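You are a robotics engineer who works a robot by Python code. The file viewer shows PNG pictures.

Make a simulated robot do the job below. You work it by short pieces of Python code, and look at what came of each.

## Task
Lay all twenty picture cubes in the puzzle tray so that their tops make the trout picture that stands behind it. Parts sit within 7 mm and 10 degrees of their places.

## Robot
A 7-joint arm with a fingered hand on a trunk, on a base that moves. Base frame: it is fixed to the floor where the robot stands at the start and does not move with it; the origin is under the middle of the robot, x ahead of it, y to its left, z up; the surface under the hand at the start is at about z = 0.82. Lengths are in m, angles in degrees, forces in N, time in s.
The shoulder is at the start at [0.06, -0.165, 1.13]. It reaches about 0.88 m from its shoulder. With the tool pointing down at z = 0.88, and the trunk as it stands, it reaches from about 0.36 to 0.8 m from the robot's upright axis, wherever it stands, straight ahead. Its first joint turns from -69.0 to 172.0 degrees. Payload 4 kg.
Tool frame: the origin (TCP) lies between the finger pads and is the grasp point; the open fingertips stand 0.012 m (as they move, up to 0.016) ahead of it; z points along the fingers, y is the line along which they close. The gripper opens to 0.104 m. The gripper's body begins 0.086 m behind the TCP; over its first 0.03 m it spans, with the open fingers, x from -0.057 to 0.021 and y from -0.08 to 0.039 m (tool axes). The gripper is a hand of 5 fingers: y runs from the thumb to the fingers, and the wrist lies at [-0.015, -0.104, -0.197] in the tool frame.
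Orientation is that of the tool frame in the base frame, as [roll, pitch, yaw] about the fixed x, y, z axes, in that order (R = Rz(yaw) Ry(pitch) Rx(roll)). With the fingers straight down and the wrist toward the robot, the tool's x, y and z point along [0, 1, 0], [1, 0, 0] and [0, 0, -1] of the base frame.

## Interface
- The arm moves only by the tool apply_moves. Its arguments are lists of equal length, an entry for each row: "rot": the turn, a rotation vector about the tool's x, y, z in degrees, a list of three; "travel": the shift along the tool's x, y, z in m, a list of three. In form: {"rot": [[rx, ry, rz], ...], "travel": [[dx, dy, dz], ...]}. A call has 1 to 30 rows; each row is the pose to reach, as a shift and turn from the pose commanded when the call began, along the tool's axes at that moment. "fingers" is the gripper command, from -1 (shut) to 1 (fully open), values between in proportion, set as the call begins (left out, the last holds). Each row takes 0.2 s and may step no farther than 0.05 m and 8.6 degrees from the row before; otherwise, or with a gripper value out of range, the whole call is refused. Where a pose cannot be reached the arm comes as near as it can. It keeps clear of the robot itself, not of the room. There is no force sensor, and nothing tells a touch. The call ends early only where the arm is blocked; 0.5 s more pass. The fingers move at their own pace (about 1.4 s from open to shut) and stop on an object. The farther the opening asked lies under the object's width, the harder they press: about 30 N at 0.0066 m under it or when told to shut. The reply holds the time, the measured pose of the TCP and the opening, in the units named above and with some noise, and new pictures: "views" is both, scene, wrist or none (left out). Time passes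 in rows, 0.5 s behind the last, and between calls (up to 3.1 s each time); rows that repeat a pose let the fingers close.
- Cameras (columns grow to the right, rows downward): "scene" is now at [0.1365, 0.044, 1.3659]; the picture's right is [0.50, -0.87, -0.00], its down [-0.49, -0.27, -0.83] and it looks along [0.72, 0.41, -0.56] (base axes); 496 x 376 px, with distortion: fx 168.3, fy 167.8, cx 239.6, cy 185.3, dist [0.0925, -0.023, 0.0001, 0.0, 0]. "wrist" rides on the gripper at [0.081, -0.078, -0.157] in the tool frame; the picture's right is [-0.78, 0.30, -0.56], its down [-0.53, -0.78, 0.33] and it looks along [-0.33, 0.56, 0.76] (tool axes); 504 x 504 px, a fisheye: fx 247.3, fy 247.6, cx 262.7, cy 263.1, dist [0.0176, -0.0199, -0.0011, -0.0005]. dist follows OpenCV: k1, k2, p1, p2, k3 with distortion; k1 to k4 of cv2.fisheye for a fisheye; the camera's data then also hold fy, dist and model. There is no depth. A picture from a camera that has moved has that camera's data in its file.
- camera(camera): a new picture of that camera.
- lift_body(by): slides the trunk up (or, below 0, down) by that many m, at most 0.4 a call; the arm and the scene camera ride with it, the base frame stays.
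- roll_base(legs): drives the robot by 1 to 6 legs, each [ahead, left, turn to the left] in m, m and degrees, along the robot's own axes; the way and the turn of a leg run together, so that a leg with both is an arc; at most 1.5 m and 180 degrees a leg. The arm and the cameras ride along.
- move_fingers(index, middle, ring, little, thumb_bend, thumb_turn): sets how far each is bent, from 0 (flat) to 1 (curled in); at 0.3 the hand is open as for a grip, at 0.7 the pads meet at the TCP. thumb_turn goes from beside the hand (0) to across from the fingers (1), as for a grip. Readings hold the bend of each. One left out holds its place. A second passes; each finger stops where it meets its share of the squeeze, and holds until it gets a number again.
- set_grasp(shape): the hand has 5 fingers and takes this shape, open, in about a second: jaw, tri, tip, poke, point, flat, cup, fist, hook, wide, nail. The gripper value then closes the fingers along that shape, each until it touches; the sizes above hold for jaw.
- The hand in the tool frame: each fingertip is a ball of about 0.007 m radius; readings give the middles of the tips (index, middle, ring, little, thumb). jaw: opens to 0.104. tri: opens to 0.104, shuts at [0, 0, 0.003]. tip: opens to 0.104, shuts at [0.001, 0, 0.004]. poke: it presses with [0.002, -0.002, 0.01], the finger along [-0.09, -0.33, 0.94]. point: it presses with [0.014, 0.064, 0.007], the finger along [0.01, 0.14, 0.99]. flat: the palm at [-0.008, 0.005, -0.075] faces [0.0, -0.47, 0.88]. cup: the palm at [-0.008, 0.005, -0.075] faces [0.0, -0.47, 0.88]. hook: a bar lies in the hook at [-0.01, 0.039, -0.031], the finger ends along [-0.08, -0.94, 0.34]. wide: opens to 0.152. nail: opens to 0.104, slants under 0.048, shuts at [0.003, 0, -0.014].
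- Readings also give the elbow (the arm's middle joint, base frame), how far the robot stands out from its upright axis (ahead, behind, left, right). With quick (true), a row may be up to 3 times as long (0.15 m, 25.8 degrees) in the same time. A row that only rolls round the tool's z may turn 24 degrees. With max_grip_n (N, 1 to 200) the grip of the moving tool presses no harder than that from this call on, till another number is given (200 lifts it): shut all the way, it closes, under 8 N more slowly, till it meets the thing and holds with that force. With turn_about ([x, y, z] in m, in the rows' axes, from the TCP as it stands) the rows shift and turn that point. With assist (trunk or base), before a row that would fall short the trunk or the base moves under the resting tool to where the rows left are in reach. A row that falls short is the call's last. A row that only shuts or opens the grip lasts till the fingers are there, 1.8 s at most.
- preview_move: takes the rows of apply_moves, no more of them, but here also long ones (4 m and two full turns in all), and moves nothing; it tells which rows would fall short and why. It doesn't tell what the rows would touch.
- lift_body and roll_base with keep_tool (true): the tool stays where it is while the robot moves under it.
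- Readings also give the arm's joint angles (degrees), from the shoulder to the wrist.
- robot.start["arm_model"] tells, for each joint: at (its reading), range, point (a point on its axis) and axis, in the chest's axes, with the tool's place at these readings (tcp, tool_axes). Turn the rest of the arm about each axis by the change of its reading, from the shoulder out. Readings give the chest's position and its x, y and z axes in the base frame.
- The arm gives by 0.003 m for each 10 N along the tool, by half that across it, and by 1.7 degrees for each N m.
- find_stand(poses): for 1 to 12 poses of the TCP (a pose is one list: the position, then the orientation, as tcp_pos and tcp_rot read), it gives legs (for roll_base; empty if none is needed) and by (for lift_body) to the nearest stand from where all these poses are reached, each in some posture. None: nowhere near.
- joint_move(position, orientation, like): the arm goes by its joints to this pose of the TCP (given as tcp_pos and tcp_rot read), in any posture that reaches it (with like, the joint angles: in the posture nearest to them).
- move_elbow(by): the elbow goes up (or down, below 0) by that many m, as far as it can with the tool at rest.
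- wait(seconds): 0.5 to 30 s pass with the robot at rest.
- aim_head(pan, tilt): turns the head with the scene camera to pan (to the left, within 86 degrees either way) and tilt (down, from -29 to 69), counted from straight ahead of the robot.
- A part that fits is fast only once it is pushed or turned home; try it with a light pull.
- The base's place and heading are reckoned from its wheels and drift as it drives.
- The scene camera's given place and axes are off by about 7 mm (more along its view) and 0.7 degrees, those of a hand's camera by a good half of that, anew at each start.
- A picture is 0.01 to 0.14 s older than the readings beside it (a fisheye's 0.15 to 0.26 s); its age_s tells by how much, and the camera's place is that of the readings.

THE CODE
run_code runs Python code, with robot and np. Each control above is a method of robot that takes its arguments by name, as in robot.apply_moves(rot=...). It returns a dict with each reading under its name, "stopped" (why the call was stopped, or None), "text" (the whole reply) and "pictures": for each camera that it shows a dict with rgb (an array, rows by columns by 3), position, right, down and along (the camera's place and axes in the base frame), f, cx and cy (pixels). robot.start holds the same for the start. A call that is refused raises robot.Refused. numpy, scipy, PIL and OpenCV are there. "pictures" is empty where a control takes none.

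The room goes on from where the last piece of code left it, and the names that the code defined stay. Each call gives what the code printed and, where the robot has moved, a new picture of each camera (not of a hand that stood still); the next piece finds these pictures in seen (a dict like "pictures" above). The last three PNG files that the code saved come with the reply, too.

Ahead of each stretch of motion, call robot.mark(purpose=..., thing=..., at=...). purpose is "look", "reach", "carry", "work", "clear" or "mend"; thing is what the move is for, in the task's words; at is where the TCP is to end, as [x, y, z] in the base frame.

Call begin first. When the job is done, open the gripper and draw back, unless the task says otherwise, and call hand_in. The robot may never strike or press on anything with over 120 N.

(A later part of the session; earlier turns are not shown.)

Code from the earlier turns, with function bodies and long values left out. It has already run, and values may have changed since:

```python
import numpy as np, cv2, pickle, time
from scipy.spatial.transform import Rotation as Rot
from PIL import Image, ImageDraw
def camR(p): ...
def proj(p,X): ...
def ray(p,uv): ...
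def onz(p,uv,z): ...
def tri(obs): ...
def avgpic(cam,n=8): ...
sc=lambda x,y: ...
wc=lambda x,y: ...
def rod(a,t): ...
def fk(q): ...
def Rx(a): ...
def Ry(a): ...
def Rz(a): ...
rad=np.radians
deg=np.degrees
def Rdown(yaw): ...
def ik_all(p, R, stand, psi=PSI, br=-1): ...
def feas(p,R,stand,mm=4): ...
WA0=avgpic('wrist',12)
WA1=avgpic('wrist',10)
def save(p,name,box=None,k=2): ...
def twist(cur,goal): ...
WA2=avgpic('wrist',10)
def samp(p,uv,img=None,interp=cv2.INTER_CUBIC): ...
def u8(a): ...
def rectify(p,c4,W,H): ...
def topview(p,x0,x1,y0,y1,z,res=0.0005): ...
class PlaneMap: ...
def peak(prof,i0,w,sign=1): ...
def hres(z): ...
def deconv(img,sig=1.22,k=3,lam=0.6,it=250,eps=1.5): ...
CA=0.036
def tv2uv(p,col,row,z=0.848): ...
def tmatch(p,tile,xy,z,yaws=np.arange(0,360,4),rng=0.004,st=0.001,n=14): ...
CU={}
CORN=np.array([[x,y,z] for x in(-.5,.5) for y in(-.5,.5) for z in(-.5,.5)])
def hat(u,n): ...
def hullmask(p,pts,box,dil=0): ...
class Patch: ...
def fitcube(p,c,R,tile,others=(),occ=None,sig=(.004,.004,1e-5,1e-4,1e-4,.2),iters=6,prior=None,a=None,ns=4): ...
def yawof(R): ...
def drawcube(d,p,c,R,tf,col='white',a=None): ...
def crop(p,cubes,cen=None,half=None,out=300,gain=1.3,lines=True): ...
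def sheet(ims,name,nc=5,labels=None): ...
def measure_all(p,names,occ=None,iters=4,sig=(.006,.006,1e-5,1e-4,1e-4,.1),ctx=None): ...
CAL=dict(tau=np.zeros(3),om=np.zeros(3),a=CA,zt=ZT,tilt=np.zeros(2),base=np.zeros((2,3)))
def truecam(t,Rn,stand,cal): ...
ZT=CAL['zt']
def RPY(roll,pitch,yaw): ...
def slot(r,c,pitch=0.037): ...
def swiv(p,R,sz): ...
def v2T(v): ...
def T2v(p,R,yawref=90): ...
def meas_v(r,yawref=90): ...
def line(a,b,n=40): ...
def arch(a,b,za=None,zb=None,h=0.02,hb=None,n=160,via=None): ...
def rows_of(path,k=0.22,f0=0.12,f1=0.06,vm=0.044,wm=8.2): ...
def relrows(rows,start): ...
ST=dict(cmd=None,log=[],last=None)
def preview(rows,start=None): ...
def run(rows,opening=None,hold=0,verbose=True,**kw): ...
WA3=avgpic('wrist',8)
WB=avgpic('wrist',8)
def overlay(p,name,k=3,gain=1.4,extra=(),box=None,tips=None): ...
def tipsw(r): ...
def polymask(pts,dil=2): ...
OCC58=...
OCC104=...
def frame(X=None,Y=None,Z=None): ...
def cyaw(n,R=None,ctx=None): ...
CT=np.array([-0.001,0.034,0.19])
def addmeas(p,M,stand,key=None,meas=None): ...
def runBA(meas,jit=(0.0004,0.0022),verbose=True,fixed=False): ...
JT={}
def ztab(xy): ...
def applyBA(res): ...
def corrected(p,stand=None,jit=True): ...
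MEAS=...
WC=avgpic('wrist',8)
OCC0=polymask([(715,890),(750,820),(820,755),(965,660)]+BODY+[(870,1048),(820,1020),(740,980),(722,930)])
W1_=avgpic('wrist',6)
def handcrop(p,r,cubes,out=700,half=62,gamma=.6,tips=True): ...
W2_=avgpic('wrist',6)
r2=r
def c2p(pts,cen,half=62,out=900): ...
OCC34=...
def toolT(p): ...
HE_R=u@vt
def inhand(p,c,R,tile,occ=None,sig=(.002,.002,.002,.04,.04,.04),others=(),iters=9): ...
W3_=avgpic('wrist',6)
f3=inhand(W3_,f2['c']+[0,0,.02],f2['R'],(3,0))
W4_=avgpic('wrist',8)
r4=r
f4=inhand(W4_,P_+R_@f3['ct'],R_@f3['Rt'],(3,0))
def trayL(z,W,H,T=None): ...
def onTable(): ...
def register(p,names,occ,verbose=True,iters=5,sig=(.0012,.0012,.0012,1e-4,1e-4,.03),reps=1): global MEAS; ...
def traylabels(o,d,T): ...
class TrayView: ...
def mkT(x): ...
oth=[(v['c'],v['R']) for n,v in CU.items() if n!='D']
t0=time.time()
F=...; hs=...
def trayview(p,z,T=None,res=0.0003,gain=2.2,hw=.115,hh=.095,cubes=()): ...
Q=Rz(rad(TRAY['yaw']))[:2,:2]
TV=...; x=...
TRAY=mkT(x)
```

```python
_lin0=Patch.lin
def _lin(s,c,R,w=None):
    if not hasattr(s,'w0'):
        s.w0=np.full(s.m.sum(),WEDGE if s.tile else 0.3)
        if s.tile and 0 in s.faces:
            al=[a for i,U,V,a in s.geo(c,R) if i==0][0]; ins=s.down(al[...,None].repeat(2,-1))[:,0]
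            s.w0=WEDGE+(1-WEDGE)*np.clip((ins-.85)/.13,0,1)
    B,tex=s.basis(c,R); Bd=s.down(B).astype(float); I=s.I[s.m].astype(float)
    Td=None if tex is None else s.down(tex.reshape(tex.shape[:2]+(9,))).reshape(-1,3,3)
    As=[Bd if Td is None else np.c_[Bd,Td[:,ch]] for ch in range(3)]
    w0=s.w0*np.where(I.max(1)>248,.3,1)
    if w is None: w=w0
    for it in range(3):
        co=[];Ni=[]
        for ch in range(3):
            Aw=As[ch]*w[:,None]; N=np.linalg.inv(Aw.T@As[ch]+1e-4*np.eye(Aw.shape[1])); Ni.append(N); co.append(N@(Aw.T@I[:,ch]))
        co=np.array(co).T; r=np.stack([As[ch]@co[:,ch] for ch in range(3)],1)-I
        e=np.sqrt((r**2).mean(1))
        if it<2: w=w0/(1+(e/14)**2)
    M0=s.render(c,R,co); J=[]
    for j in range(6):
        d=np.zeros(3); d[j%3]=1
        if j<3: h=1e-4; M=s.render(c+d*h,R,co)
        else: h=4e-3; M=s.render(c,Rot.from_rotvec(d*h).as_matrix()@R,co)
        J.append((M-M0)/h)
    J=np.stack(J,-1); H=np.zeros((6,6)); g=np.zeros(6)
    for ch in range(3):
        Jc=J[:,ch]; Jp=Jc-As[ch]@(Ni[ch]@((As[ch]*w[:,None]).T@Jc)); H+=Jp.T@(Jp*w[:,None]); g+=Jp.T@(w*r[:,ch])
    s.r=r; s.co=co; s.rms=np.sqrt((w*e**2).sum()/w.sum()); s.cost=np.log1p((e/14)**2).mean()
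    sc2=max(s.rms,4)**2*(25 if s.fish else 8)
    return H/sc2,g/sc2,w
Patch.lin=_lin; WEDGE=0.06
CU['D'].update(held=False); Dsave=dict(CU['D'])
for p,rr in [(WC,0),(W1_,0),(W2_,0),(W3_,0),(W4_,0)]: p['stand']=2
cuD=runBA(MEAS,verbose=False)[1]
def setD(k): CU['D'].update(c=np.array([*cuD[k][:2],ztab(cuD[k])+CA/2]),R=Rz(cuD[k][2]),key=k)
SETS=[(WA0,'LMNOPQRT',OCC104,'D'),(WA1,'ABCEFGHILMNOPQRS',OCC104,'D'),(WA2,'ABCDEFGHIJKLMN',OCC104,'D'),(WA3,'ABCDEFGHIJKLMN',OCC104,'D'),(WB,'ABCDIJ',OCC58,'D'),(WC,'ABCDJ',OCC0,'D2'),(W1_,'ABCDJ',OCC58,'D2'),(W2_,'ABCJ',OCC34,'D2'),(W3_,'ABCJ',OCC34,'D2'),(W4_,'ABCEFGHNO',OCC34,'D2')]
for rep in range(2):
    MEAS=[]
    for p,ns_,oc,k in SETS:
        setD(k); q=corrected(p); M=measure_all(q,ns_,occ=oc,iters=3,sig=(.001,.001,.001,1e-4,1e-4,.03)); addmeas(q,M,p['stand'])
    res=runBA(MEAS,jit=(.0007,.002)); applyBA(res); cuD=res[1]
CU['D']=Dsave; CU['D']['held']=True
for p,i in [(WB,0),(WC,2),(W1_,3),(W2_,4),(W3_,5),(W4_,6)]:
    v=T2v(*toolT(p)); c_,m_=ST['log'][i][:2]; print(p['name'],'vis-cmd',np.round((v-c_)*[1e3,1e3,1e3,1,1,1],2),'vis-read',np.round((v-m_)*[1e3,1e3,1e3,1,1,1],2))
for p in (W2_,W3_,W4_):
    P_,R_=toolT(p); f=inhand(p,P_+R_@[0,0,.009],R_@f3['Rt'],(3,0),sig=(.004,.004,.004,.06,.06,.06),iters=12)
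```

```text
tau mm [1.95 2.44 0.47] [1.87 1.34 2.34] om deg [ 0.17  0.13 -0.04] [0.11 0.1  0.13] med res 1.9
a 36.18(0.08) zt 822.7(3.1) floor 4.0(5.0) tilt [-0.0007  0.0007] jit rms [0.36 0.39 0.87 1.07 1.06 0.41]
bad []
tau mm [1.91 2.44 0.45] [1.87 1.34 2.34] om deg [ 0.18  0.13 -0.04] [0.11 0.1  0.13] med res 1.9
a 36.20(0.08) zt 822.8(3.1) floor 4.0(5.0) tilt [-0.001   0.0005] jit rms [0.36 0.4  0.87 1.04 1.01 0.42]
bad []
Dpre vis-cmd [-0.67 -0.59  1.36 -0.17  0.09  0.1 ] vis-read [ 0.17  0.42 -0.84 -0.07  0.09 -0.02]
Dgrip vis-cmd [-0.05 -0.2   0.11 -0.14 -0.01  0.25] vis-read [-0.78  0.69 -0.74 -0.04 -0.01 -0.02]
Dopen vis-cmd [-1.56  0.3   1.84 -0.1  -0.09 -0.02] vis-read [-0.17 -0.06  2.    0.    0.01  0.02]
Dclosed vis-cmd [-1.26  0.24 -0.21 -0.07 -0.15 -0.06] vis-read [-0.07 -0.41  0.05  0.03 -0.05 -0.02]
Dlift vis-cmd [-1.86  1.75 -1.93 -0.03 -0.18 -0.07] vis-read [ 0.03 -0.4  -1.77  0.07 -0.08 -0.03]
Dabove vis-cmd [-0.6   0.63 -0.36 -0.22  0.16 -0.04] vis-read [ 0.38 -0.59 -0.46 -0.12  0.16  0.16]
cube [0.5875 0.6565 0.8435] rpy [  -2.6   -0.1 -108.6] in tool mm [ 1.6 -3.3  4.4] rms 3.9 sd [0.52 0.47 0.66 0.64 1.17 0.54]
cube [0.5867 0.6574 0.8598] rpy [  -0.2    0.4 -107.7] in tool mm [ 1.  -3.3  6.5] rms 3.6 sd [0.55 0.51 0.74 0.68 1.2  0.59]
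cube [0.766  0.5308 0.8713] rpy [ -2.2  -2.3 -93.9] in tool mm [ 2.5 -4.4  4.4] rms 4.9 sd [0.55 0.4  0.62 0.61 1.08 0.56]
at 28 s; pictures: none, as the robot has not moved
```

```python
def soften(H,g,c,p):
    u=c-p['position']; d=np.linalg.norm(u); u=u/d; S=np.zeros((6,6))
    S[:3,:3]=(0.015*d)**2*np.outer(u,u)+(0.0002**2+(0.0007*d)**2)*np.eye(3); S[3:,3:]=np.diag(rad([1.,1.,.4])**2)
    K=np.linalg.inv(np.eye(6)+H@S); H2=K@H; return (H2+H2.T)/2,K@g
def addmeas(p,M,stand,key=None,meas=None):
    meas=MEAS if meas is None else meas
    for n,f in M.items():
        c,R,H,g=f['lin']; H,g=soften(H,g,c,p); L=np.linalg.cholesky(H+np.diag([1,1,1,1e-3,1e-3,1e-3]))
        meas.append(dict(t=np.array(p.get('pos0',p['position'])),Rn=p.get('R0',camR(p)),tu=np.array(p['position']),Ru=camR(p),stand=stand,n=CU[n].get('key',n),cube=n,c=c,R=R,L=L,r0=np.linalg.solve(L,g),a=f['pt'].a,pid=p['name'],cf=f['c'],yw=cyaw(n,f['R']),Rb=CU[n]['Rb']))
for m in MEAS:
    H=m['L']@m['L'].T; g=m['L']@m['r0']; H,g=soften(H,g,m['c'],dict(position=m['tu'])); m['L']=np.linalg.cholesky(H+np.diag([1,1,1,1e-3,1e-3,1e-3])); m['r0']=np.linalg.solve(m['L'],g)
applyBA(runBA(MEAS,jit=(.0007,.002)))
for p,i in [(WB,0),(WC,2),(W1_,3),(W2_,4),(W3_,5),(W4_,6)]:
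    v=T2v(*toolT(p)); c_,m_=ST['log'][i][:2]; print(p['name'],'vis-cmd',np.round((v-c_)*[1e3,1e3,1e3,1,1,1],2),'vis-read',np.round((v-m_)*[1e3,1e3,1e3,1,1,1],2))
def fitprior(p,c0,R0,tile,Sig,occ,others=(),iters=8,label=''):
    # photometric fit (loose), then fused with a world-frame Gaussian prior (6x6 covariance)
    q=corrected(p); f=fitcube(q,c0,R0,tile,others=others,occ=occ,sig=(.003,.003,.003,.05,.05,.06),iters=iters)
    c,R,H,g=f['lin']; H,g=soften(H,g,c,q); Pm=np.linalg.inv(Sig); e=np.r_[c-c0,Rot.from_matrix(R@R0.T).as_rotvec()]
    d=-np.linalg.solve(H+Pm,g+Pm@e); f['cfree']=f['c']; f['Rfree']=f['R']; f['c']=c+d[:3]; f['R']=Rot.from_rotvec(d[3:]).as_matrix()@R; f['sd']=np.sqrt(np.diag(np.linalg.inv(H+Pm)))
    P_,R_=toolT(p); f['ct']=R_.T@(f['c']-P_); f['Rt']=R_.T@f['R']
    print(label,'cube',f['c'],'rpy',np.round(Rot.from_matrix(f['R']).as_euler('xyz',degrees=True),1),'tool mm',np.round(f['ct']*1e3,1),'rms %.1f'%f['rms'],'sd',np.round(f['sd']*[1e3,1e3,1e3,57,57,57],1),'depth %.1f'%(1e3*np.linalg.norm(f['cfree']-q['position'])-1e3*np.linalg.norm(f['c']-q['position'])))
    return f
def cov(R,s):
    B=np.zeros((6,6)); B[:3,:3]=R; B[3:,3:]=R; return B@np.diag((np.array(s)*[1e-3,1e-3,1e-3,.01745,.01745,.01745])**2)@B.T
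P_,R_=toolT(W2_); c0=P_+R_@[0,0,.008]; c0[2]=ztab(c0)+CA/2
fg=fitprior(W2_,c0,Rz(rad(-108)),(3,0),cov(np.eye(3),(4,4,.2,.5,.5,5)),OCC34)
for p in (W3_,W4_):
    P_,R_=toolT(p); fh=fitprior(p,P_+R_@fg['ct'],R_@fg['Rt'],(3,0),cov(R_,(.8,.5,1.2,3,2,2)),OCC34)
sheet([handcrop(W2_,r2,[(fg['c'],fg['R'])]),handcrop(W4_,r4,[(fh['c'],fh['R'])])],'a.png')
```

```text
tau mm [1.83 2.39 0.38] [1.94 1.44 2.37] om deg [ 0.19  0.12 -0.02] [0.13 0.12 0.14] med res 1.2
a 36.11(0.12) zt 823.0(3.1) floor 4.0(5.0) tilt [-0.0004  0.001 ] jit rms [0.29 0.33 0.67 0.53 0.69 0.39]
bad []
Dpre vis-cmd [-0.83 -0.71  1.46 -0.21  0.05  0.14] vis-read [ 0.01  0.3  -0.74 -0.11  0.05  0.01]
Dgrip vis-cmd [-0.11 -0.05  0.16 -0.14  0.04  0.24] vis-read [-0.83  0.84 -0.69 -0.04  0.04 -0.04]
Dopen vis-cmd [-1.23  0.03  1.33 -0.13 -0.07 -0.01] vis-read [ 0.16 -0.32  1.49 -0.03  0.03  0.03]
Dclosed vis-cmd [-1.19  0.3  -0.23 -0.1  -0.11 -0.07] vis-read [ 0.01 -0.35  0.03  0.   -0.01 -0.03]
Dlift vis-cmd [-1.98  1.87 -1.56 -0.01 -0.13 -0.07] vis-read [-0.09 -0.28 -1.39  0.09 -0.03 -0.03]
Dabove vis-cmd [-0.68  0.74 -0.36 -0.12  0.08 -0.08] vis-read [ 0.3  -0.49 -0.46 -0.02  0.08  0.12]
 cube [0.5887 0.6553 0.8412] rpy [  -0.3    0.  -108.3] tool mm [ 0.7 -1.9  6.7] rms 3.9 sd [0.4 0.4 0.2 0.5 0.5 0.6] depth -2.2
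 cube [0.5876 0.6574 0.8591] rpy [   0.3    1.4 -107.4] tool mm [ 1.2 -2.4  7.5] rms 3.7 sd [0.4 0.5 0.8 1.  1.3 0.6] depth -4.8
 cube [0.7679 0.5294 0.868 ] rpy [ -1.3  -1.8 -93.7] tool mm [ 1.  -2.4  7.6] rms 4.8 sd [0.4 0.5 0.8 1.  1.3 0.6] depth -3.8
at 28 s; pictures: a.png
```

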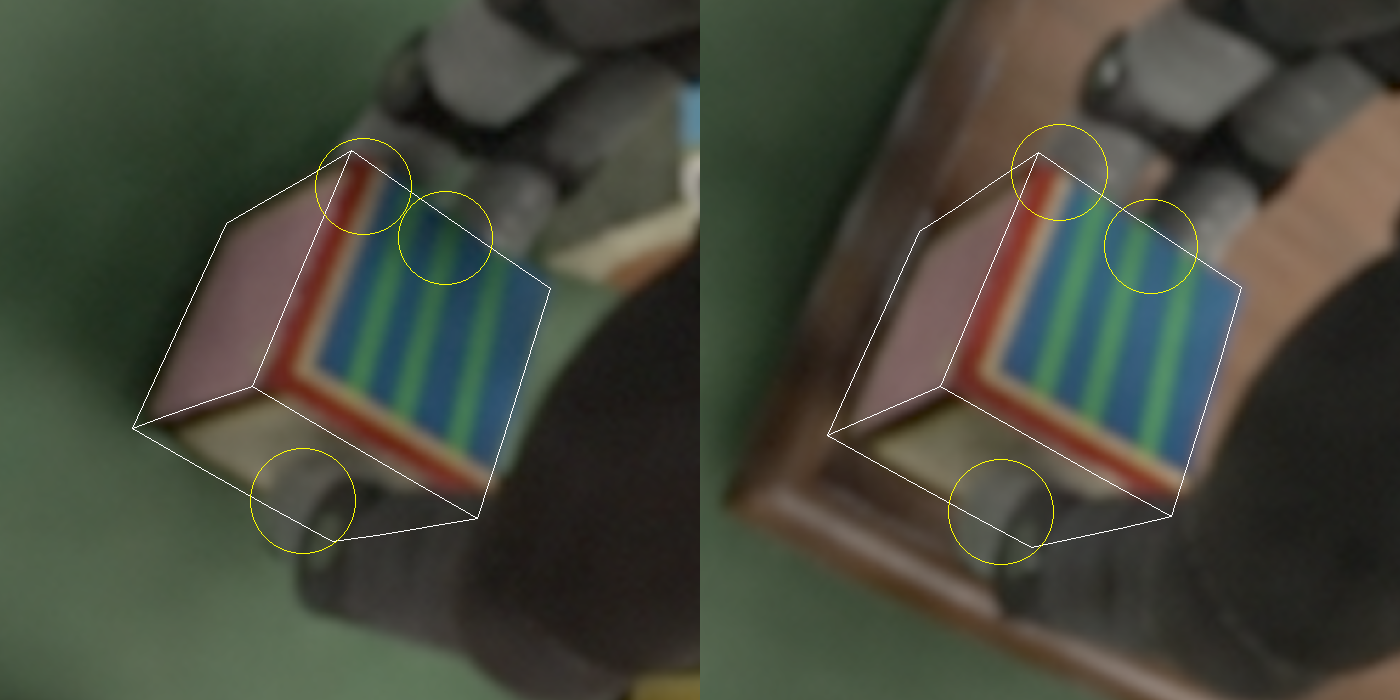

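```python
TRAY.update(W=0.187,H=0.149,t=0.008,zf=0.828)
def tr2w(u,v): return TRAY['c']+Rz(rad(TRAY['yaw']))[:2,:2]@np.array([u,v])
def w2tr(c): return (np.array(c[:2])-TRAY['c'])@Rz(rad(TRAY['yaw']))[:2,:2]
def tool_for(c,R,ct,Rt,yawref):
    Rw=R@Rt.T; return T2v(c-Rw@ct,Rw,yawref)
def bias(p): return T2v(*toolT(p),ST['cmd'][5])-ST['cmd']
b=bias(W4_)*0.7
ct=fh['ct']; Rt=Rdown(0).T@Rz(rad(-180+yawof(fh['R'])-yawof(toolT(W4_)[1])+180))  # level, measured yaw only
u0,v0=-TRAY['W']/2+CA/2,-TRAY['H']/2+CA/2
pose=lambda du,dv,dz:tool_for(np.r_[tr2w(u0+du,v0+dv),TRAY['zf']+CA/2+dz],Rz(rad(TRAY['yaw'])),ct,Rt,88)-b
a1,a2,a3=pose(.003,.003,.012),pose(.003,.003,0.0005),pose(-.001,-.001,0)
print(ST['cmd'],a1,a2,a3,sep='\n')
robot.mark(purpose='carry',thing='picture cube with the weeds (row 4, column 1)',at=a3[:3].round(4).tolist())
rows=np.r_[rows_of(np.r_[line(ST['cmd'],a1),line(a1,a2)],k=.06),line(a2,a3,3)[1:]]
r=run(rows); W5_=avgpic('wrist',8); W5_['name']='Ddown'; r5=r
register(W5_,'ABCEFGN',OCC34)
P_,R_=toolT(W5_); fd=fitprior(W5_,P_+R_@fh['ct'],R_@fh['Rt'],(3,0),cov(R_,(1.5,1,2,3,2,2)),OCC34); print(w2tr(fd['c'])-[u0,v0], bias(W5_))
handcrop(W5_,r5,[],out=1000,tips=False).save('a.png')
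```

```text
[  0.7709   0.5276   0.876  180.       0.      87.8   ]
[  0.7689   0.5206   0.8659 180.0851  -0.0553  88.9689]
[  0.7689   0.5206   0.8544 180.0851  -0.0553  88.9689]
[  0.7651   0.5248   0.8539 180.0851  -0.0553  88.9689]
t29.9 n7 err mm [-0.9  0.1 -0.9] deg [-0.1  0.2 -0.3] w 0.0327 q [14.3, 33.1, -24.3, 101.3, 4.9, -79.6, 58.3] el [0.47 0.25 1.01] ch 1.2901
tau mm [1.96 2.26 0.57] [1.92 1.42 2.36] om deg [ 0.22  0.11 -0.05] [0.12 0.12 0.13] med res 1.2
a 36.06(0.12) zt 823.3(3.1) floor 4.0(5.0) tilt [-0.0002  0.0012] jit rms [0.27 0.35 0.66 0.51 0.68 0.5 ]
bad []
Ddown ABCEFGN jit [ 0.2 -0.7 -0.2 -0.   0.2 -1. ]
 cube [0.7629 0.5261 0.8477] rpy [ -1.6   1.9 -92.9] tool mm [ 1.1 -2.2  4.7] rms 4.9 sd [0.7 0.7 1.2 1.  1.4 0.7] depth -4.5
[-0.0008 -0.0003] [ 0.0001  0.0002 -0.0015 -0.1954  0.1149 -0.1308]
at 30 s; pictures: scene, wrist, a.png
```

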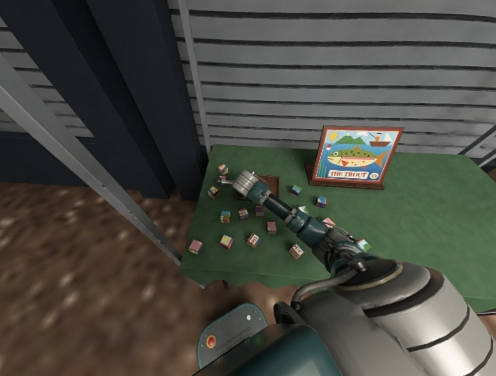

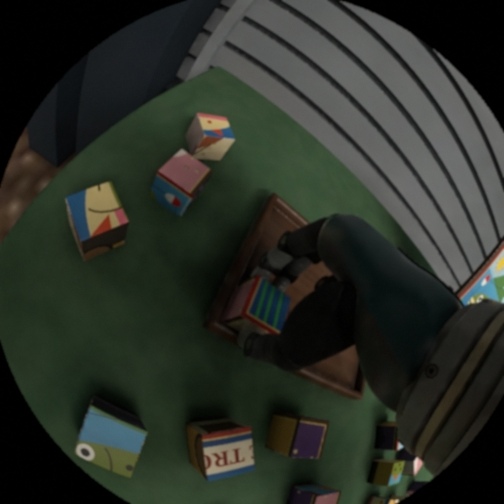

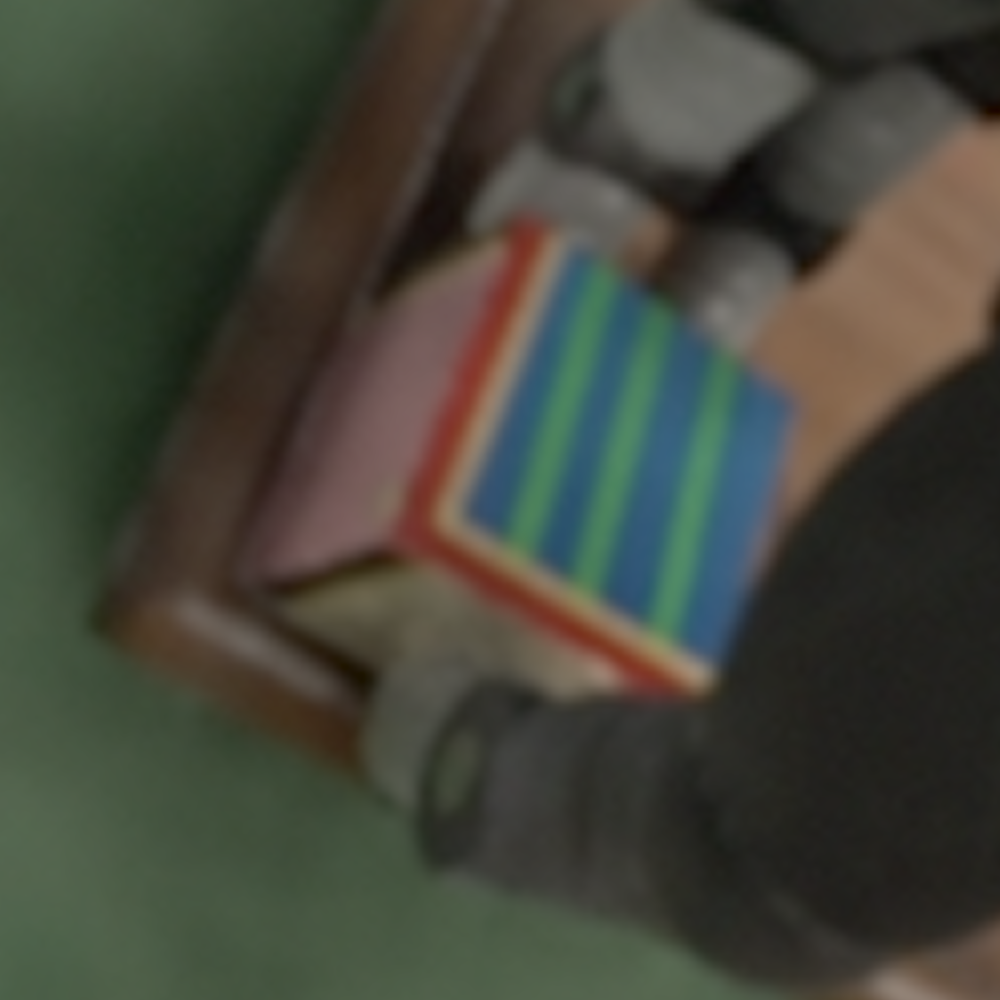

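```python
def toolpt(p,uv,x):
    q=corrected(p); P_,R_=toolT(p); o=R_.T@(q['position']-P_); d=R_.T@ray(q,np.array(uv,float)); return o+d*(x-o[0])/d[0]
for nm,p,uv,x in [('DIP58',WB,(268,250.3),.017),('PIP58',WB,(288,234.7),.019),('IP58',WB,(245,355),.009),('tMCP58',WB,(293,352),.008),('DIP34',W4_,(130+668/5,150+552/5),.017),('PIP34',W4_,(130+768/5,150+460/5),.019),('IP34',W4_,(130+590/5,150+978/5),.009),('ringPIP',W4_,(130+955/5,150+675/5),-.02),('DIP104',WA3,(200+320/4,180+240/4),.017),('IP104',WA3,(200+165/4,180+770/4),.009),('idxtip',WB,(263,266),.0087),('midtip',WB,(279,277.5),-.009)]:
    print(nm,np.round(toolpt(p,uv,x)*1e3,1))
```

```text
DIP58 [ 17.   37.4 -18. ]
PIP58 [ 19.   36.9 -45. ]
IP58 [  9.  -44.3 -23.6]
tMCP58 [  8.  -44.1 -67. ]
DIP34 [ 17.   27.7 -17. ]
PIP34 [ 19.   31.5 -42.2]
IP34 [  9.  -37.8 -23.2]
ringPIP [-20.   19.  -43.7]
DIP104 [ 17.   40.7 -31.8]
IP104 [  9.  -55.8 -26.6]
idxtip [ 8.7 34.6 -1.1]
midtip [-9.  34.1 -1.2]
at 30 s; pictures: none, as the robot has not moved
```

```python
TAUP=CAL['tau']+HE_R.T@np.array([-.0005,.002,.0038])
import types
def patch_const(fn,old,new):
    return types.FunctionType(fn.__code__.replace(co_consts=tuple(new if (isinstance(c,float) and c==old) else c for c in fn.__code__.co_consts)),fn.__globals__,fn.__name__,fn.__defaults__)
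FIX={}   # optional priors on cube states: key -> (x,y,yaw,sd_xy,sd_yaw)
def runBA(meas,jit=(0.0007,0.002),verbose=True):
    names=sorted({m['n'] for m in meas}); pids=sorted({m['pid'] for m in meas}); ni={n:i for i,n in enumerate(names)}; pi={n:i for i,n in enumerate(pids)}
    x0=np.r_[CAL['tau'],CAL['om'],CAL['a'],CAL['zt'],CAL['tilt'],CAL['base'].ravel(),CAL['floor']]; NG=len(x0)
    ini={m['n']:[*m['cf'][:2],rad(m['yw'])] for m in meas}
    x0=np.r_[x0,np.array([ini[n] for n in names]).ravel(),np.array([JT.get(p,np.zeros(6)) for p in pids]).ravel()]
    I=np.array([ni[m['n']] for m in meas]); Pj=np.array([pi[m['pid']] for m in meas]); St=np.array([m['stand'] for m in meas]); A=lambda k:np.array([m[k] for m in meas])
    t,Rn,tu,Ru,c,R,L,r0,aa,Rb=[A(k) for k in['t','Rn','tu','Ru','c','R','L','r0','a','Rb']]
    intray=np.array(['@' in n for n in names]); nn=len(names); npi=len(pids); tcp=t+Rn@CT
    def un(x): return dict(tau=x[:3],om=x[3:6],a=x[6],zt=x[7],tilt=x[8:10],base=x[10:16].reshape(2,3),floor=x[16]),x[NG:NG+3*nn].reshape(-1,3),x[NG+3*nn:].reshape(-1,6)
    def rm(x):
        cal,cu,jt=un(x); Jr=Rot.from_rotvec(jt[Pj,3:]).as_matrix()
        t2=np.einsum('nij,nj->ni',Jr,t+Rn@cal['tau']-tcp)+tcp+jt[Pj,:3]; R2=Jr@Rn@Rot.from_rotvec(cal['om']).as_matrix()
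        b=np.r_[cal['base'],np.zeros((1,3))][St]; Q=Rot.from_rotvec(b[:,2:]*[0,0,1]).as_matrix(); o=np.array([.1,.25,0])
        t2=np.einsum('nij,nj->ni',Q,t2-o)+o+b*[1,1,0]; R2=Q@R2
        cs=np.c_[cu[:,:2],cal['zt']+cal['a']/2+(cu[:,:2]-[.7,.45])@cal['tilt']+intray*cal['floor']][I]
        Rs=(Rot.from_rotvec([cal['tilt'][1],-cal['tilt'][0],0]).as_matrix()@Rot.from_rotvec(cu[:,2:]*[0,0,1]).as_matrix())[I]@Rb
        K=Ru@R2.transpose(0,2,1); ce=tu+np.einsum('nij,nj->ni',K,cs-t2)*(aa/cal['a'])[:,None]
        d=np.c_[ce-c,Rot.from_matrix(K@Rs@R.transpose(0,2,1)).as_rotvec()]
        return np.einsum('nji,nj->ni',L,d)+r0
    ps=np.r_[[.0012]*3,[.006]*3,.0003,.02,[.002]*2,[.004,.004,.006]*2,.001,np.tile([1,1,10.],nn),np.tile(np.repeat(jit,3),npi)]
    pm_=x0.copy(); pm_[:3]=TAUP; pm_[3:6]=0; pm_[6]=.036; pm_[7]=.82; pm_[8:16]=0; pm_[16]=.006; pm_[NG+3*nn:]=0
    x=x0.copy(); N=len(meas); import scipy.sparse as sp
    cols=np.c_[np.tile(np.arange(NG),(N,1)),NG+3*I[:,None]+np.arange(3),NG+3*nn+6*Pj[:,None]+np.arange(6)]
    for it in range(8):
        r=rm(x); J=np.zeros((N,6,NG+9)); h=1e-6
        for j in range(NG): y=x.copy(); y[j]+=h; J[:,:,j]=(rm(y)-r)/h
        for j in range(3): y=x.copy(); y[NG+j:NG+3*nn:3]+=h; J[:,:,NG+j]=(rm(y)-r)/h
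        for j in range(6): y=x.copy(); y[NG+3*nn+j::6]+=h; J[:,:,NG+3+j]=(rm(y)-r)/h
        nr=np.linalg.norm(r,axis=1); w=1/(1+(nr/(3 if it>1 else 12))**2); rw=(r*np.sqrt(w)[:,None]).ravel()
        Jw=sp.csr_matrix(((J*np.sqrt(w)[:,None,None]).ravel(),(np.repeat(np.arange(6*N),NG+9),np.repeat(cols[:,None,:],6,1).ravel())),shape=(6*N,len(x)))
        Hs=(Jw.T@Jw).toarray()+np.diag(1/ps**2); dx=-np.linalg.solve(Hs,Jw.T@rw+(x-pm_)/ps**2); x+=dx
        if it>2 and np.abs(dx).max()<3e-5: break
    cal,cu,jt=un(x)
    if verbose:
        sd=np.sqrt(np.diag(np.linalg.inv(Hs)))
        print('BA tau',np.round(cal['tau']*1e3,1),np.round(sd[:3]*1e3,1),'om',np.round(deg(cal['om']),2),'res %.1f'%np.median(nr),'a %.2f zt %.1f(%.1f) floor %.1f(%.1f)'%tuple(1e3*np.array([cal['a'],cal['zt'],sd[7],cal['floor'],sd[16]])),'bad',[(m['pid'],m['n'],float(round(v,1))) for m,v in zip(meas,nr) if v>5][-6:])
    return cal,{n:cu[i] for n,i in ni.items()},{p_:jt[i] for p_,i in pi.items()}
zt0=CAL['zt']; xy0=np.mean([CU[n]['c'][:2] for n in 'BFGL'],0)
applyBA(runBA(MEAS)); dz=CAL['zt']-zt0; dxy=np.mean([CU[n]['c'][:2] for n in 'BFGL'],0)-xy0; print(dz,dxy)
TRAY['c']=TRAY['c']+dxy; TRAY['zr']+=dz; TRAY['zf']=ztab(TRAY['c'])+CAL['floor']
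def seg(a,b,ra,rb,n): return [(*x,r_) for x,r_ in zip(np.linspace(a,b,n),np.linspace(ra,rb,n))]
def handmodel(w):
    s=(w*1e3-34)/24; mix=lambda a,b:np.array(a,float)*(1-s)+np.array(b,float)*s; S=[]
    for x,dx in((8.7,1),(-9,-.5)):
        tip=mix((x,24.5,4),(x,36.8,4)); dip=mix((x+dx,30,-12.5),(x+dx,39.5,-13.5)); pip=mix((x+dx,33.5,-38),(x+dx,39,-40))
        S+=seg(tip,dip,7,8.5,4)+seg(dip,pip,8.5,9.5,3)[1:]+seg(pip,(x+3*dx,25,-85),9.5,12,4)[1:]
    tip=mix((0,-25,3),(0,-36.6,3)); ip=mix((0,-36,-19),(0,-42,-19)); S+=seg(tip,ip,7,9.5,5)+seg(ip,mix((0,-38,-52),(0,-42,-52)),10,16,4)[1:]+[(0,-42,-75,20),(0,-45,-100,23)]
    for x,z in((-27,-36),(-44,-44)): S+=seg((x,20,z),(x,-4,z+4),9,8.5,3)+[(x,-7,-56,7)]+seg((x,20,z),(x-2,18,-85),9.5,12,4)[1:]
    for x in(-36,-18,0): S+=[(x,10,-95,22),(x,-20,-105,22),(x,-45,-125,24)]
    S+=[(-15,-71,-153,40),(-15,-104,-197,55),(86,-87,-169,27),(50,-80,-160,15)]
    return np.array(S)*1e-3
POLE=np.array([0.468,0.787])
def boxd(P,c,R,h): q=np.abs((P-c)@R)-h; return np.linalg.norm(np.maximum(q,0),axis=-1)+np.minimum(q.max(-1),0)
def obstacles(skip=()):
    O=[(n,v['c'],v['R'],np.full(3,CA/2)) for n,v in CU.items() if n not in skip and not v.get('held')]
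    Q=Rz(rad(TRAY['yaw'])); z0=ztab(TRAY['c']); zc=(z0+TRAY['zr'])/2; hz=(TRAY['zr']-z0)/2; W,H,t=TRAY['W']/2,TRAY['H']/2,TRAY['t']/2
    for s in(-1,1): O+=[('rim',np.r_[tr2w(s*(W+t),0),zc],Q,np.array([t,H+2*t,hz])),('rim',np.r_[tr2w(0,s*(H+t)),zc],Q,np.array([W+2*t,t,hz]))]
    O+=[('floor',np.r_[TRAY['c'],z0],Q,np.array([W,H,CAL['floor']])),('table',np.array([.79,0,CAL['zt']-.05]),np.eye(3),np.array([.36,.74,.05])),('pole',np.r_[POLE,1.],np.eye(3),np.array([.018,.018,1])),('picture',np.array([.97,.03,.94]),np.eye(3),np.array([.13,.19,.13]))]
    return O
CUBEPTS=np.array([[x,y,z] for x in(-.5,-.17,.17,.5) for y in(-.5,-.17,.17,.5) for z in(-.5,0,.5)])*CA
def clearance(rows,w,skip=(),held=None,top=4,lim=0.012):
    O=obstacles(skip); S=handmodel(w); best={}
    for i,v in enumerate(np.array(rows).reshape(-1,6)):
        p,R=v2T(v); P=p+S[:,:3]@R.T; Hc=None if held is None else p+(held[0]+CUBEPTS@held[1].T)@R.T
        for n,c,Rb,h in O:
            d=boxd(P,c,Rb,h)-S[:,3]; k=np.argmin(d)
            if d[k]<best.get(n,(9,))[0]: best[n]=(d[k],i,tuple(int(x) for x in S[k,:3]*1e3))
            if Hc is not None and n not in('floor','table'):
                d=boxd(Hc,c,Rb,h).min()
                if d<best.get('cube-'+n,(9,))[0]: best['cube-'+n]=(d,i,'')
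    return [(n,round(float(v[0])*1e3,1),v[1],v[2]) for n,v in sorted(best.items(),key=lambda x:x[1][0])[:top] if v[0]<(lim if n!='pole' else .05)]
for p in (W2_,W4_,W5_): print(p['name'],np.round(T2v(*toolT(p)),4))
P_,R_=toolT(W5_); c0=P_+R_@[0,0,.008]; c0[2]=TRAY['zf']+CA/2
fd=fitprior(W5_,c0,Rz(rad(-92.5)),(3,0),cov(np.eye(3),(4,4,.5,1.5,1.5,5)),OCC34); print(w2tr(fd['c'])-[u0,v0])
CU['D'].update(c=fd['c'],R=Rz(rad(yawof(fd['R']))),key='D@1',held=False)
for y in (58,148,238): print(y,clearance([[*CU['I']['c'][:2],CU['I']['c'][2]+.010,180,0,cyaw('I')+y-148]],0.054,skip='I'))
```

```text
BA tau [0.5 3.2 4.1] [1.  0.9 1.1] om [ 0.21  0.08 -0.1 ] res 1.1 a 36.05 zt 819.6(1.4) floor 6.0(1.0) bad []
-0.0037655403056625625 [ 0.0007 -0.0005]
Dclosed [  0.5903   0.6542   0.8481 179.8868  -0.1178  73.2869]
Dabove [  0.7701   0.5287   0.8757 179.8642   0.0998  87.728 ]
Ddown [  0.7651   0.525    0.8524 179.8941   0.0606  88.8301]
 cube [0.763  0.5246 0.8436] rpy [ -2.2   0.2 -93.9] tool mm [-0.4 -2.1  8.8] rms 4.7 sd [0.5 0.4 0.5 0.9 1.1 0.6] depth -2.9
[ 0.0002 -0.0009]
58 []
148 []
238 []
at 30 s; pictures: none, as the robot has not moved
```

```python
PICS={}
def visible(p,occ,cand=None,maxn=9):
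    q=corrected(p); out=[]
    for n,v in CU.items():
        if v.get('held') or (cand is not None and n not in cand): continue
        dv=v['c']-q['position']; d=np.linalg.norm(dv)
        if dv@q['along']/d<0.56 or d>0.5: continue
        uv=np.clip(np.round(proj(q,v['c']+np.array([[0,0,0],[-1,-1,0],[1,-1,0],[1,1,0],[-1,1,0]])*.012+[0,0,.018])).astype(int),0,503)
        if occ[uv[:,1],uv[:,0]].sum()<=2: out.append((d*(1 if v['tile'] and v['R'][2,2]>.9 else 1.5),n))
    return [n for d,n in sorted(out)[:maxn]]
def snap(name,occ,n=6,reg=True,skip='',**kw):
    p=avgpic('wrist',n); p['name']=name; p['stand']=2; p['r']=ST['last']; p['cmd']=ST['cmd'].copy(); p['occ']=occ; p['rgb']=p['rgb'].astype(np.float32); PICS[name]=p
    if reg:
        p['M']=register(p,[x for x in visible(p,occ) if x not in skip],occ,iters=4,**kw); print('   bias',np.round(bias(p)*[1e3,1e3,1e3,1,1,1],1))
    return p
def rebase(p,k=0.8):
    ST['cmd']=ST['cmd']+bias(p)*k
def intool(p,n):
    P_,R_=toolT(p); v=CU[n]; return R_.T@(v['c']-P_),R_.T@v['R']
def go(path,w=None,skip=(),held=None,check=True,opening=None,minclear=0.0015,hold=0,**kw):
    rows=rows_of(path,**kw)
    if check:
        cl=clearance(path[::4],w,skip,held); 
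        if cl: print('clear',cl)
        if any(c[1]<minclear*1e3 for c in cl): raise RuntimeError('too close')
        if len(rows)<=30:
            t=preview(rows)
            if not t.startswith('every row is in reach'): print(t); raise RuntimeError('reach')
    return run(rows,opening=opening,hold=hold)
GZ=0.0105; GY=-0.0018
def graspv(n,yaw,gz=None):
    v=CU[n]; y=cyaw(n); y=y+90*np.round((yaw-y)/90); R=Rdown(y)
    return np.r_[v['c']-R@[0,GY,gz or GZ],180,0,y]
robot.mark(purpose='clear',thing='picture cube with the weeds (row 4, column 1)',at=ST['cmd'][:3].round(4).tolist())
r=run([ST['cmd']],opening=0.056)
p=snap('Drel',OCC58); print(w2tr(CU['D']['c'])-[u0,v0],cyaw('D')); ims=[handcrop(p,r,[(CU['D']['c'],CU['D']['R'])])]
g=graspv('I',58)
robot.mark(purpose='reach',thing='picture cube THE (row 4, column 2)',at=g[:3].round(4).tolist())
r=go(arch(ST['cmd'],g,za=0.876,zb=0.876,h=0.03),w=.056,skip='')
p=snap('Iopen',OCC58,reps=2); print(intool(p,'I')[0],yawof(intool(p,'I')[1]))
ims.append(handcrop(p,r,[(CU['I']['c'],CU['I']['R'])])); sheet(ims,'a.png')
```

```text
t31.2 n1 err mm [-3.7  1.  -0.7] deg [ 0.   0.1 -0.2] w 0.0538 q [14.4, 33.1, -24.4, 101.3, 4.9, -79.7, 58.2] el [0.47 0.26 1.01] ch 1.2901
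BA tau [0.3 3.1 4. ] [1.  0.9 1.1] om [ 0.22  0.11 -0.1 ] res 1.1 a 36.07 zt 819.6(1.4) floor 6.0(0.9) bad []
Drel ECFDABG jit [-0.6  0.7 -0.5 -0.6  0.4  0.3]
   bias [-1.4  1.5 -1.4 -0.   0.1 -0.1]
[0.0004 0.0003] -92.63448251846815
clear [('I', 8.8, 57, (0, -35, 3)), ('D', 9.8, 0, (0, -35, 3)), ('rim', 11.5, 0, (8, 35, 4))]
t34.1 n12 err mm [-3.1 -0.2 -0.4] deg [-0.2  0.  -0.3] w 0.054 q [-13.8, 24.6, -27.4, 129.6, -24.0, -107.7, 88.5] el [0.32 0.22 0.98] ch 1.2889
BA tau [0.3 3.4 3.8] [0.9 0.8 1. ] om [ 0.26  0.11 -0.08] res 1.1 a 36.10 zt 819.4(1.3) floor 5.9(0.6) bad []
Iopen JIEFDGNLM jit [ 0.   0.1  0.8 -0.7 -0.5 -0.4]
   bias [-2.3  0.6 -0.5 -0.4  0.1 -0.2]
[0.0009 0.0002 0.0102] -90.27883792220308
at 34 s; pictures: scene, wrist, a.png
```

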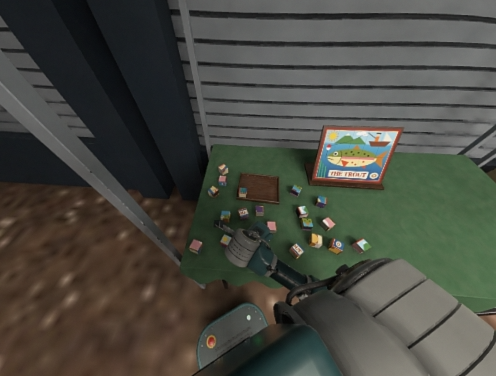

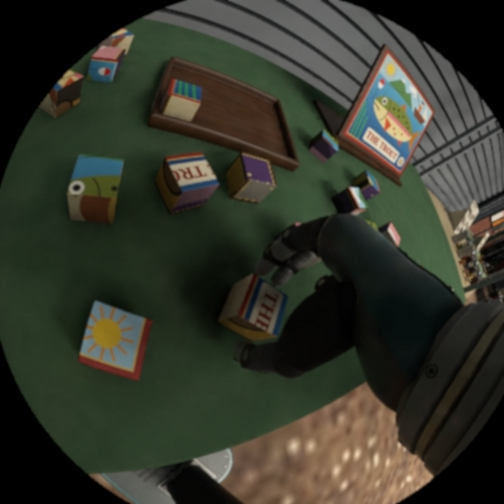

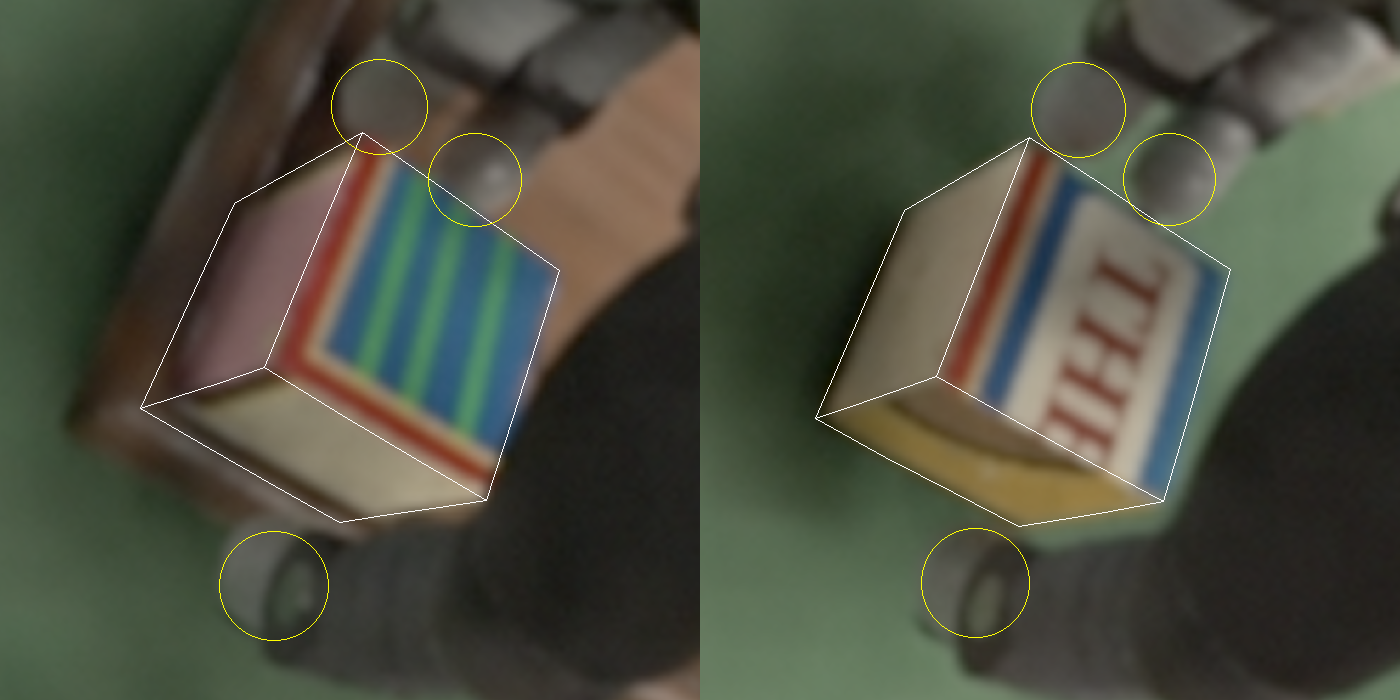

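```python
rebase(p)
def close(n,name=None,occ=None,w=0.034):
    r=run([ST['cmd']],opening=w,max_grip_n=8); v=CU[n]; v['held']=True
    p=snap(name or n+'closed',OCC34 if occ is None else occ,verbose=False)
    P_,R_=toolT(p); ct=R_.T@(v['c']-P_); ct[1]=GY; c0=P_+R_@ct; c0[2]=v['c'][2]
    f=fitprior(p,c0,v['R'],v['tile'],cov(np.eye(3),(2,2,.3,1,1,4)),p['occ'],label=n+' closed'); v.update(c=f['c'],R=f['R'],ct=f['ct'],Rt=f['Rt']); p['f']=f
    return p
def heldfit(p,n,s=(.8,.6,1.2,2.5,2,2),update=True):
    v=CU[n]; P_,R_=toolT(p); f=fitprior(p,P_+R_@v['ct'],R_@v['Rt'],v['tile'],cov(R_,s),p['occ'],label=n); p['f']=f
    if update: v.update(c=f['c'],R=f['R'],ct=f['ct'],Rt=f['Rt'])
    return f
def placed(): return {v['tile']:n for n,v in CU.items() if '@' in v.get('key','') and not v.get('held')}
PA=0.0361
def target_uv(tile):
    r_,c_=tile; P=placed()
    u=w2tr(CU[P[(r_,c_-1)]]['c'])[0]+PA if (r_,c_-1) in P else UV0[0]
    v=w2tr(CU[P[(r_+1,c_)]]['c'])[1]+PA if (r_+1,c_) in P else UV0[1]
    return np.array([u,v])
UV0=w2tr(CU['D']['c'])
def tiltpose(n,uv,e,th,dz=0,yawref=88):
    # cube whose flat place is uv, tipped by th about the bottom edge away from direction e (tray axes)
    Q=Rz(rad(TRAY['yaw'])); ew=Q@np.r_[e,0]; cf=np.r_[tr2w(*uv),0]; cf[2]=ztab(cf)+CAL['floor']+CA/2
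    piv=cf-ew*CA/2-[0,0,CA/2]; Rk=Rot.from_rotvec(np.cross(ew,[0,0,1])*rad(th)).as_matrix()
    return tool_for(piv+Rk@(cf-piv)+[0,0,dz],Rk@Q,CU[n]['ct'],CU[n]['Rt'],yawref)
def level(n):
    # snap the small measured tilt of the held cube to the tool's axes, keep its yaw
    v=CU[n]; M=Rx(np.pi)@v['Rt']; v['Rt']=Rx(np.pi).T@Rz(rad(yawof(M)))
p=close('I'); level('I')
uv=target_uv((3,1)); e=np.array([-1,0]); sl=np.array([0,-1]); TH=28
hov=tiltpose('I',uv-e*.002-sl*.003,e,TH,dz=.013,yawref=178); print(hov)
print(clearance([tiltpose('I',uv-e*.002,e,TH,yawref=178)],.034,held=(CU['I']['ct'],CU['I']['Rt'])),clearance([tiltpose('I',uv-e*.002,e,TH,yawref=178)],.054))
robot.mark(purpose='carry',thing='picture cube THE (row 4, column 2)',at=(hov[:3]-[0,0,.013]).round(4).tolist())
r=go(arch(ST['cmd'],hov,za=.893,zb=.90,h=.02),w=.034,held=(CU['I']['ct'],CU['I']['Rt']))
p=snap('Ihov',OCC34,reps=2); f=heldfit(p,'I')
overlay(corrected(p),'w.png',k=3)
```

```text
t35.4 n1 err mm [-1.1 -0.9  0.1] deg [ 0.2 -0.1 -0.1] w 0.035 q [-13.9, 24.6, -27.4, 129.6, -23.9, -107.7, 88.5] el [0.32 0.22 0.98] ch 1.2889
   bias [-0.3 -0.4 -0.5 -0.   0.  -0. ]
I closed cube [0.5463 0.4647 0.8375] rpy [ -0.2   0.1 147.8] tool mm [ 1.7 -1.1  9.8] rms 5.2 sd [0.3 0.4 0.3 0.7 0.8 0.6] depth -4.7
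[  0.7666   0.4718   0.8718 152.0003  -0.1302 177.2631]
[('cube-rim', 0.3, 0, ''), ('D', 5.1, 0, (8, 24, 4)), ('cube-D', 6.3, 0, '')] [('D', 3.4, 0, (-9, 34, 4)), ('floor', 7.6, 0, (0, -34, 3))]
clear [('cube-D', 6.3, 58, ''), ('cube-rim', 7.8, 59, '')]
t40.5 n22 err mm [0.4 0.3 0.2] deg [ 0.1 -0.3 -0.1] w 0.0327 q [51.6, 68.1, -90.0, 73.6, -2.4, 44.2, 60.3] el [0.56 0.15 1.2 ] ch 1.2892
BA tau [-0.2  2.8  4.3] [0.9 0.6 0.8] om [ 0.34  0.1  -0.12] res 1.1 a 36.10 zt 818.8(1.1) floor 6.3(0.4) bad [('Ihov', 'G', 5.6)]
Ihov FDGEJCK jit [-0.2 -0.2  2.   1.6  0.9  1.4]
   bias [ 0.8 -0.5  1.  -0.1 -0.4 -0.1]
I cube [0.7654 0.4755 0.8635] rpy [  4.1  29.1 -92.6] tool mm [ 2.2 -0.8 10.1] rms 5.2 sd [0.4 0.7 0.6 1.  0.9 0.5] depth 1.6
Traceback (most recent call last):
  File "code37", line 36, in <module>
    overlay(corrected(p),'w.png',k=3)
    ~~~~~~~^^^^^^^^^^^^^^^^^^^^^^^^^^
  File "code19", line 11, in overlay
    if dv@p['along']/np.linalg.norm(dv)>.45: drawcube(d,p,v['c'],v['R'],tf)
                                             ~~~~~~~~^^^^^^^^^^^^^^^^^^^^^^
  File "code12", line 139, in drawcube
    d.line([tuple(x) for x in tf(proj(p,c+np.linspace(CORN[i],CORN[j],4)*a@R.T))],fill=col)
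                                 ~~~~^^^^^^^^^^^^^^^^^^^^^^^^^^^^^^^^^^^^^^^^^^
  File "code2", line 20, in proj
    return np.stack([p['f']*x+p['cx'],p['fy']*y+p['cy']],-1).reshape(sh+(2,))
                     ~~~~~~^~
TypeError: unsupported operand type(s) for *: 'dict' and 'float'
at 40 s; pictures: scene, wrist
```

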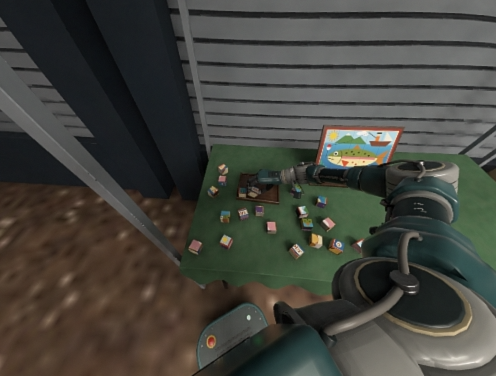

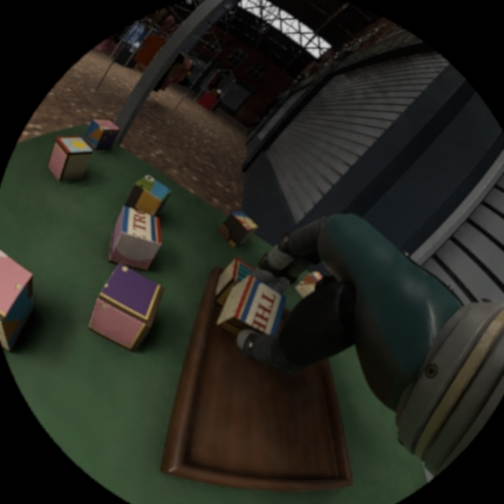

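```python
for p_ in PICS.values():
    if isinstance(p_['f'],dict): p_['fit']=p_['f']; p_['f']=247.3
def close(n,name=None,occ=None,w=0.034):
    r=run([ST['cmd']],opening=w,max_grip_n=8); v=CU[n]; v['held']=True
    p=snap(name or n+'closed',OCC34 if occ is None else occ,verbose=False)
    P_,R_=toolT(p); ct=R_.T@(v['c']-P_); ct[1]=GY; c0=P_+R_@ct; c0[2]=v['c'][2]
    f=fitprior(p,c0,v['R'],v['tile'],cov(np.eye(3),(2,2,.3,1,1,4)),p['occ'],label=n+' closed'); v.update(c=f['c'],R=f['R'],ct=f['ct'],Rt=f['Rt']); p['fit']=f
    return p
def heldfit(p,n,s=(.8,.6,1.2,2.5,2,2),update=True):
    v=CU[n]; P_,R_=toolT(p); f=fitprior(p,P_+R_@v['ct'],R_@v['Rt'],v['tile'],cov(R_,s),p['occ'],label=n); p['fit']=f
    if update: v.update(c=f['c'],R=f['R'],ct=f['ct'],Rt=f['Rt'])
    return f
p=PICS['Ihov']
def rimlines(): return [trayL(TRAY['zr'],TRAY['W'],TRAY['H']),trayL(ztab(TRAY['c'])+CAL['floor'],TRAY['W'],TRAY['H'])]
overlay(corrected(p),'w.png',k=4,gain=1.8,box=(0,130,380,504),extra=rimlines())
print(w2tr(CU['D']['c']),UV0,[u0,v0])
```

```text
[-0.0756 -0.0556] [-0.0749 -0.0562] [-0.0755, -0.056499999999999995]
at 40 s; pictures: w.png
```

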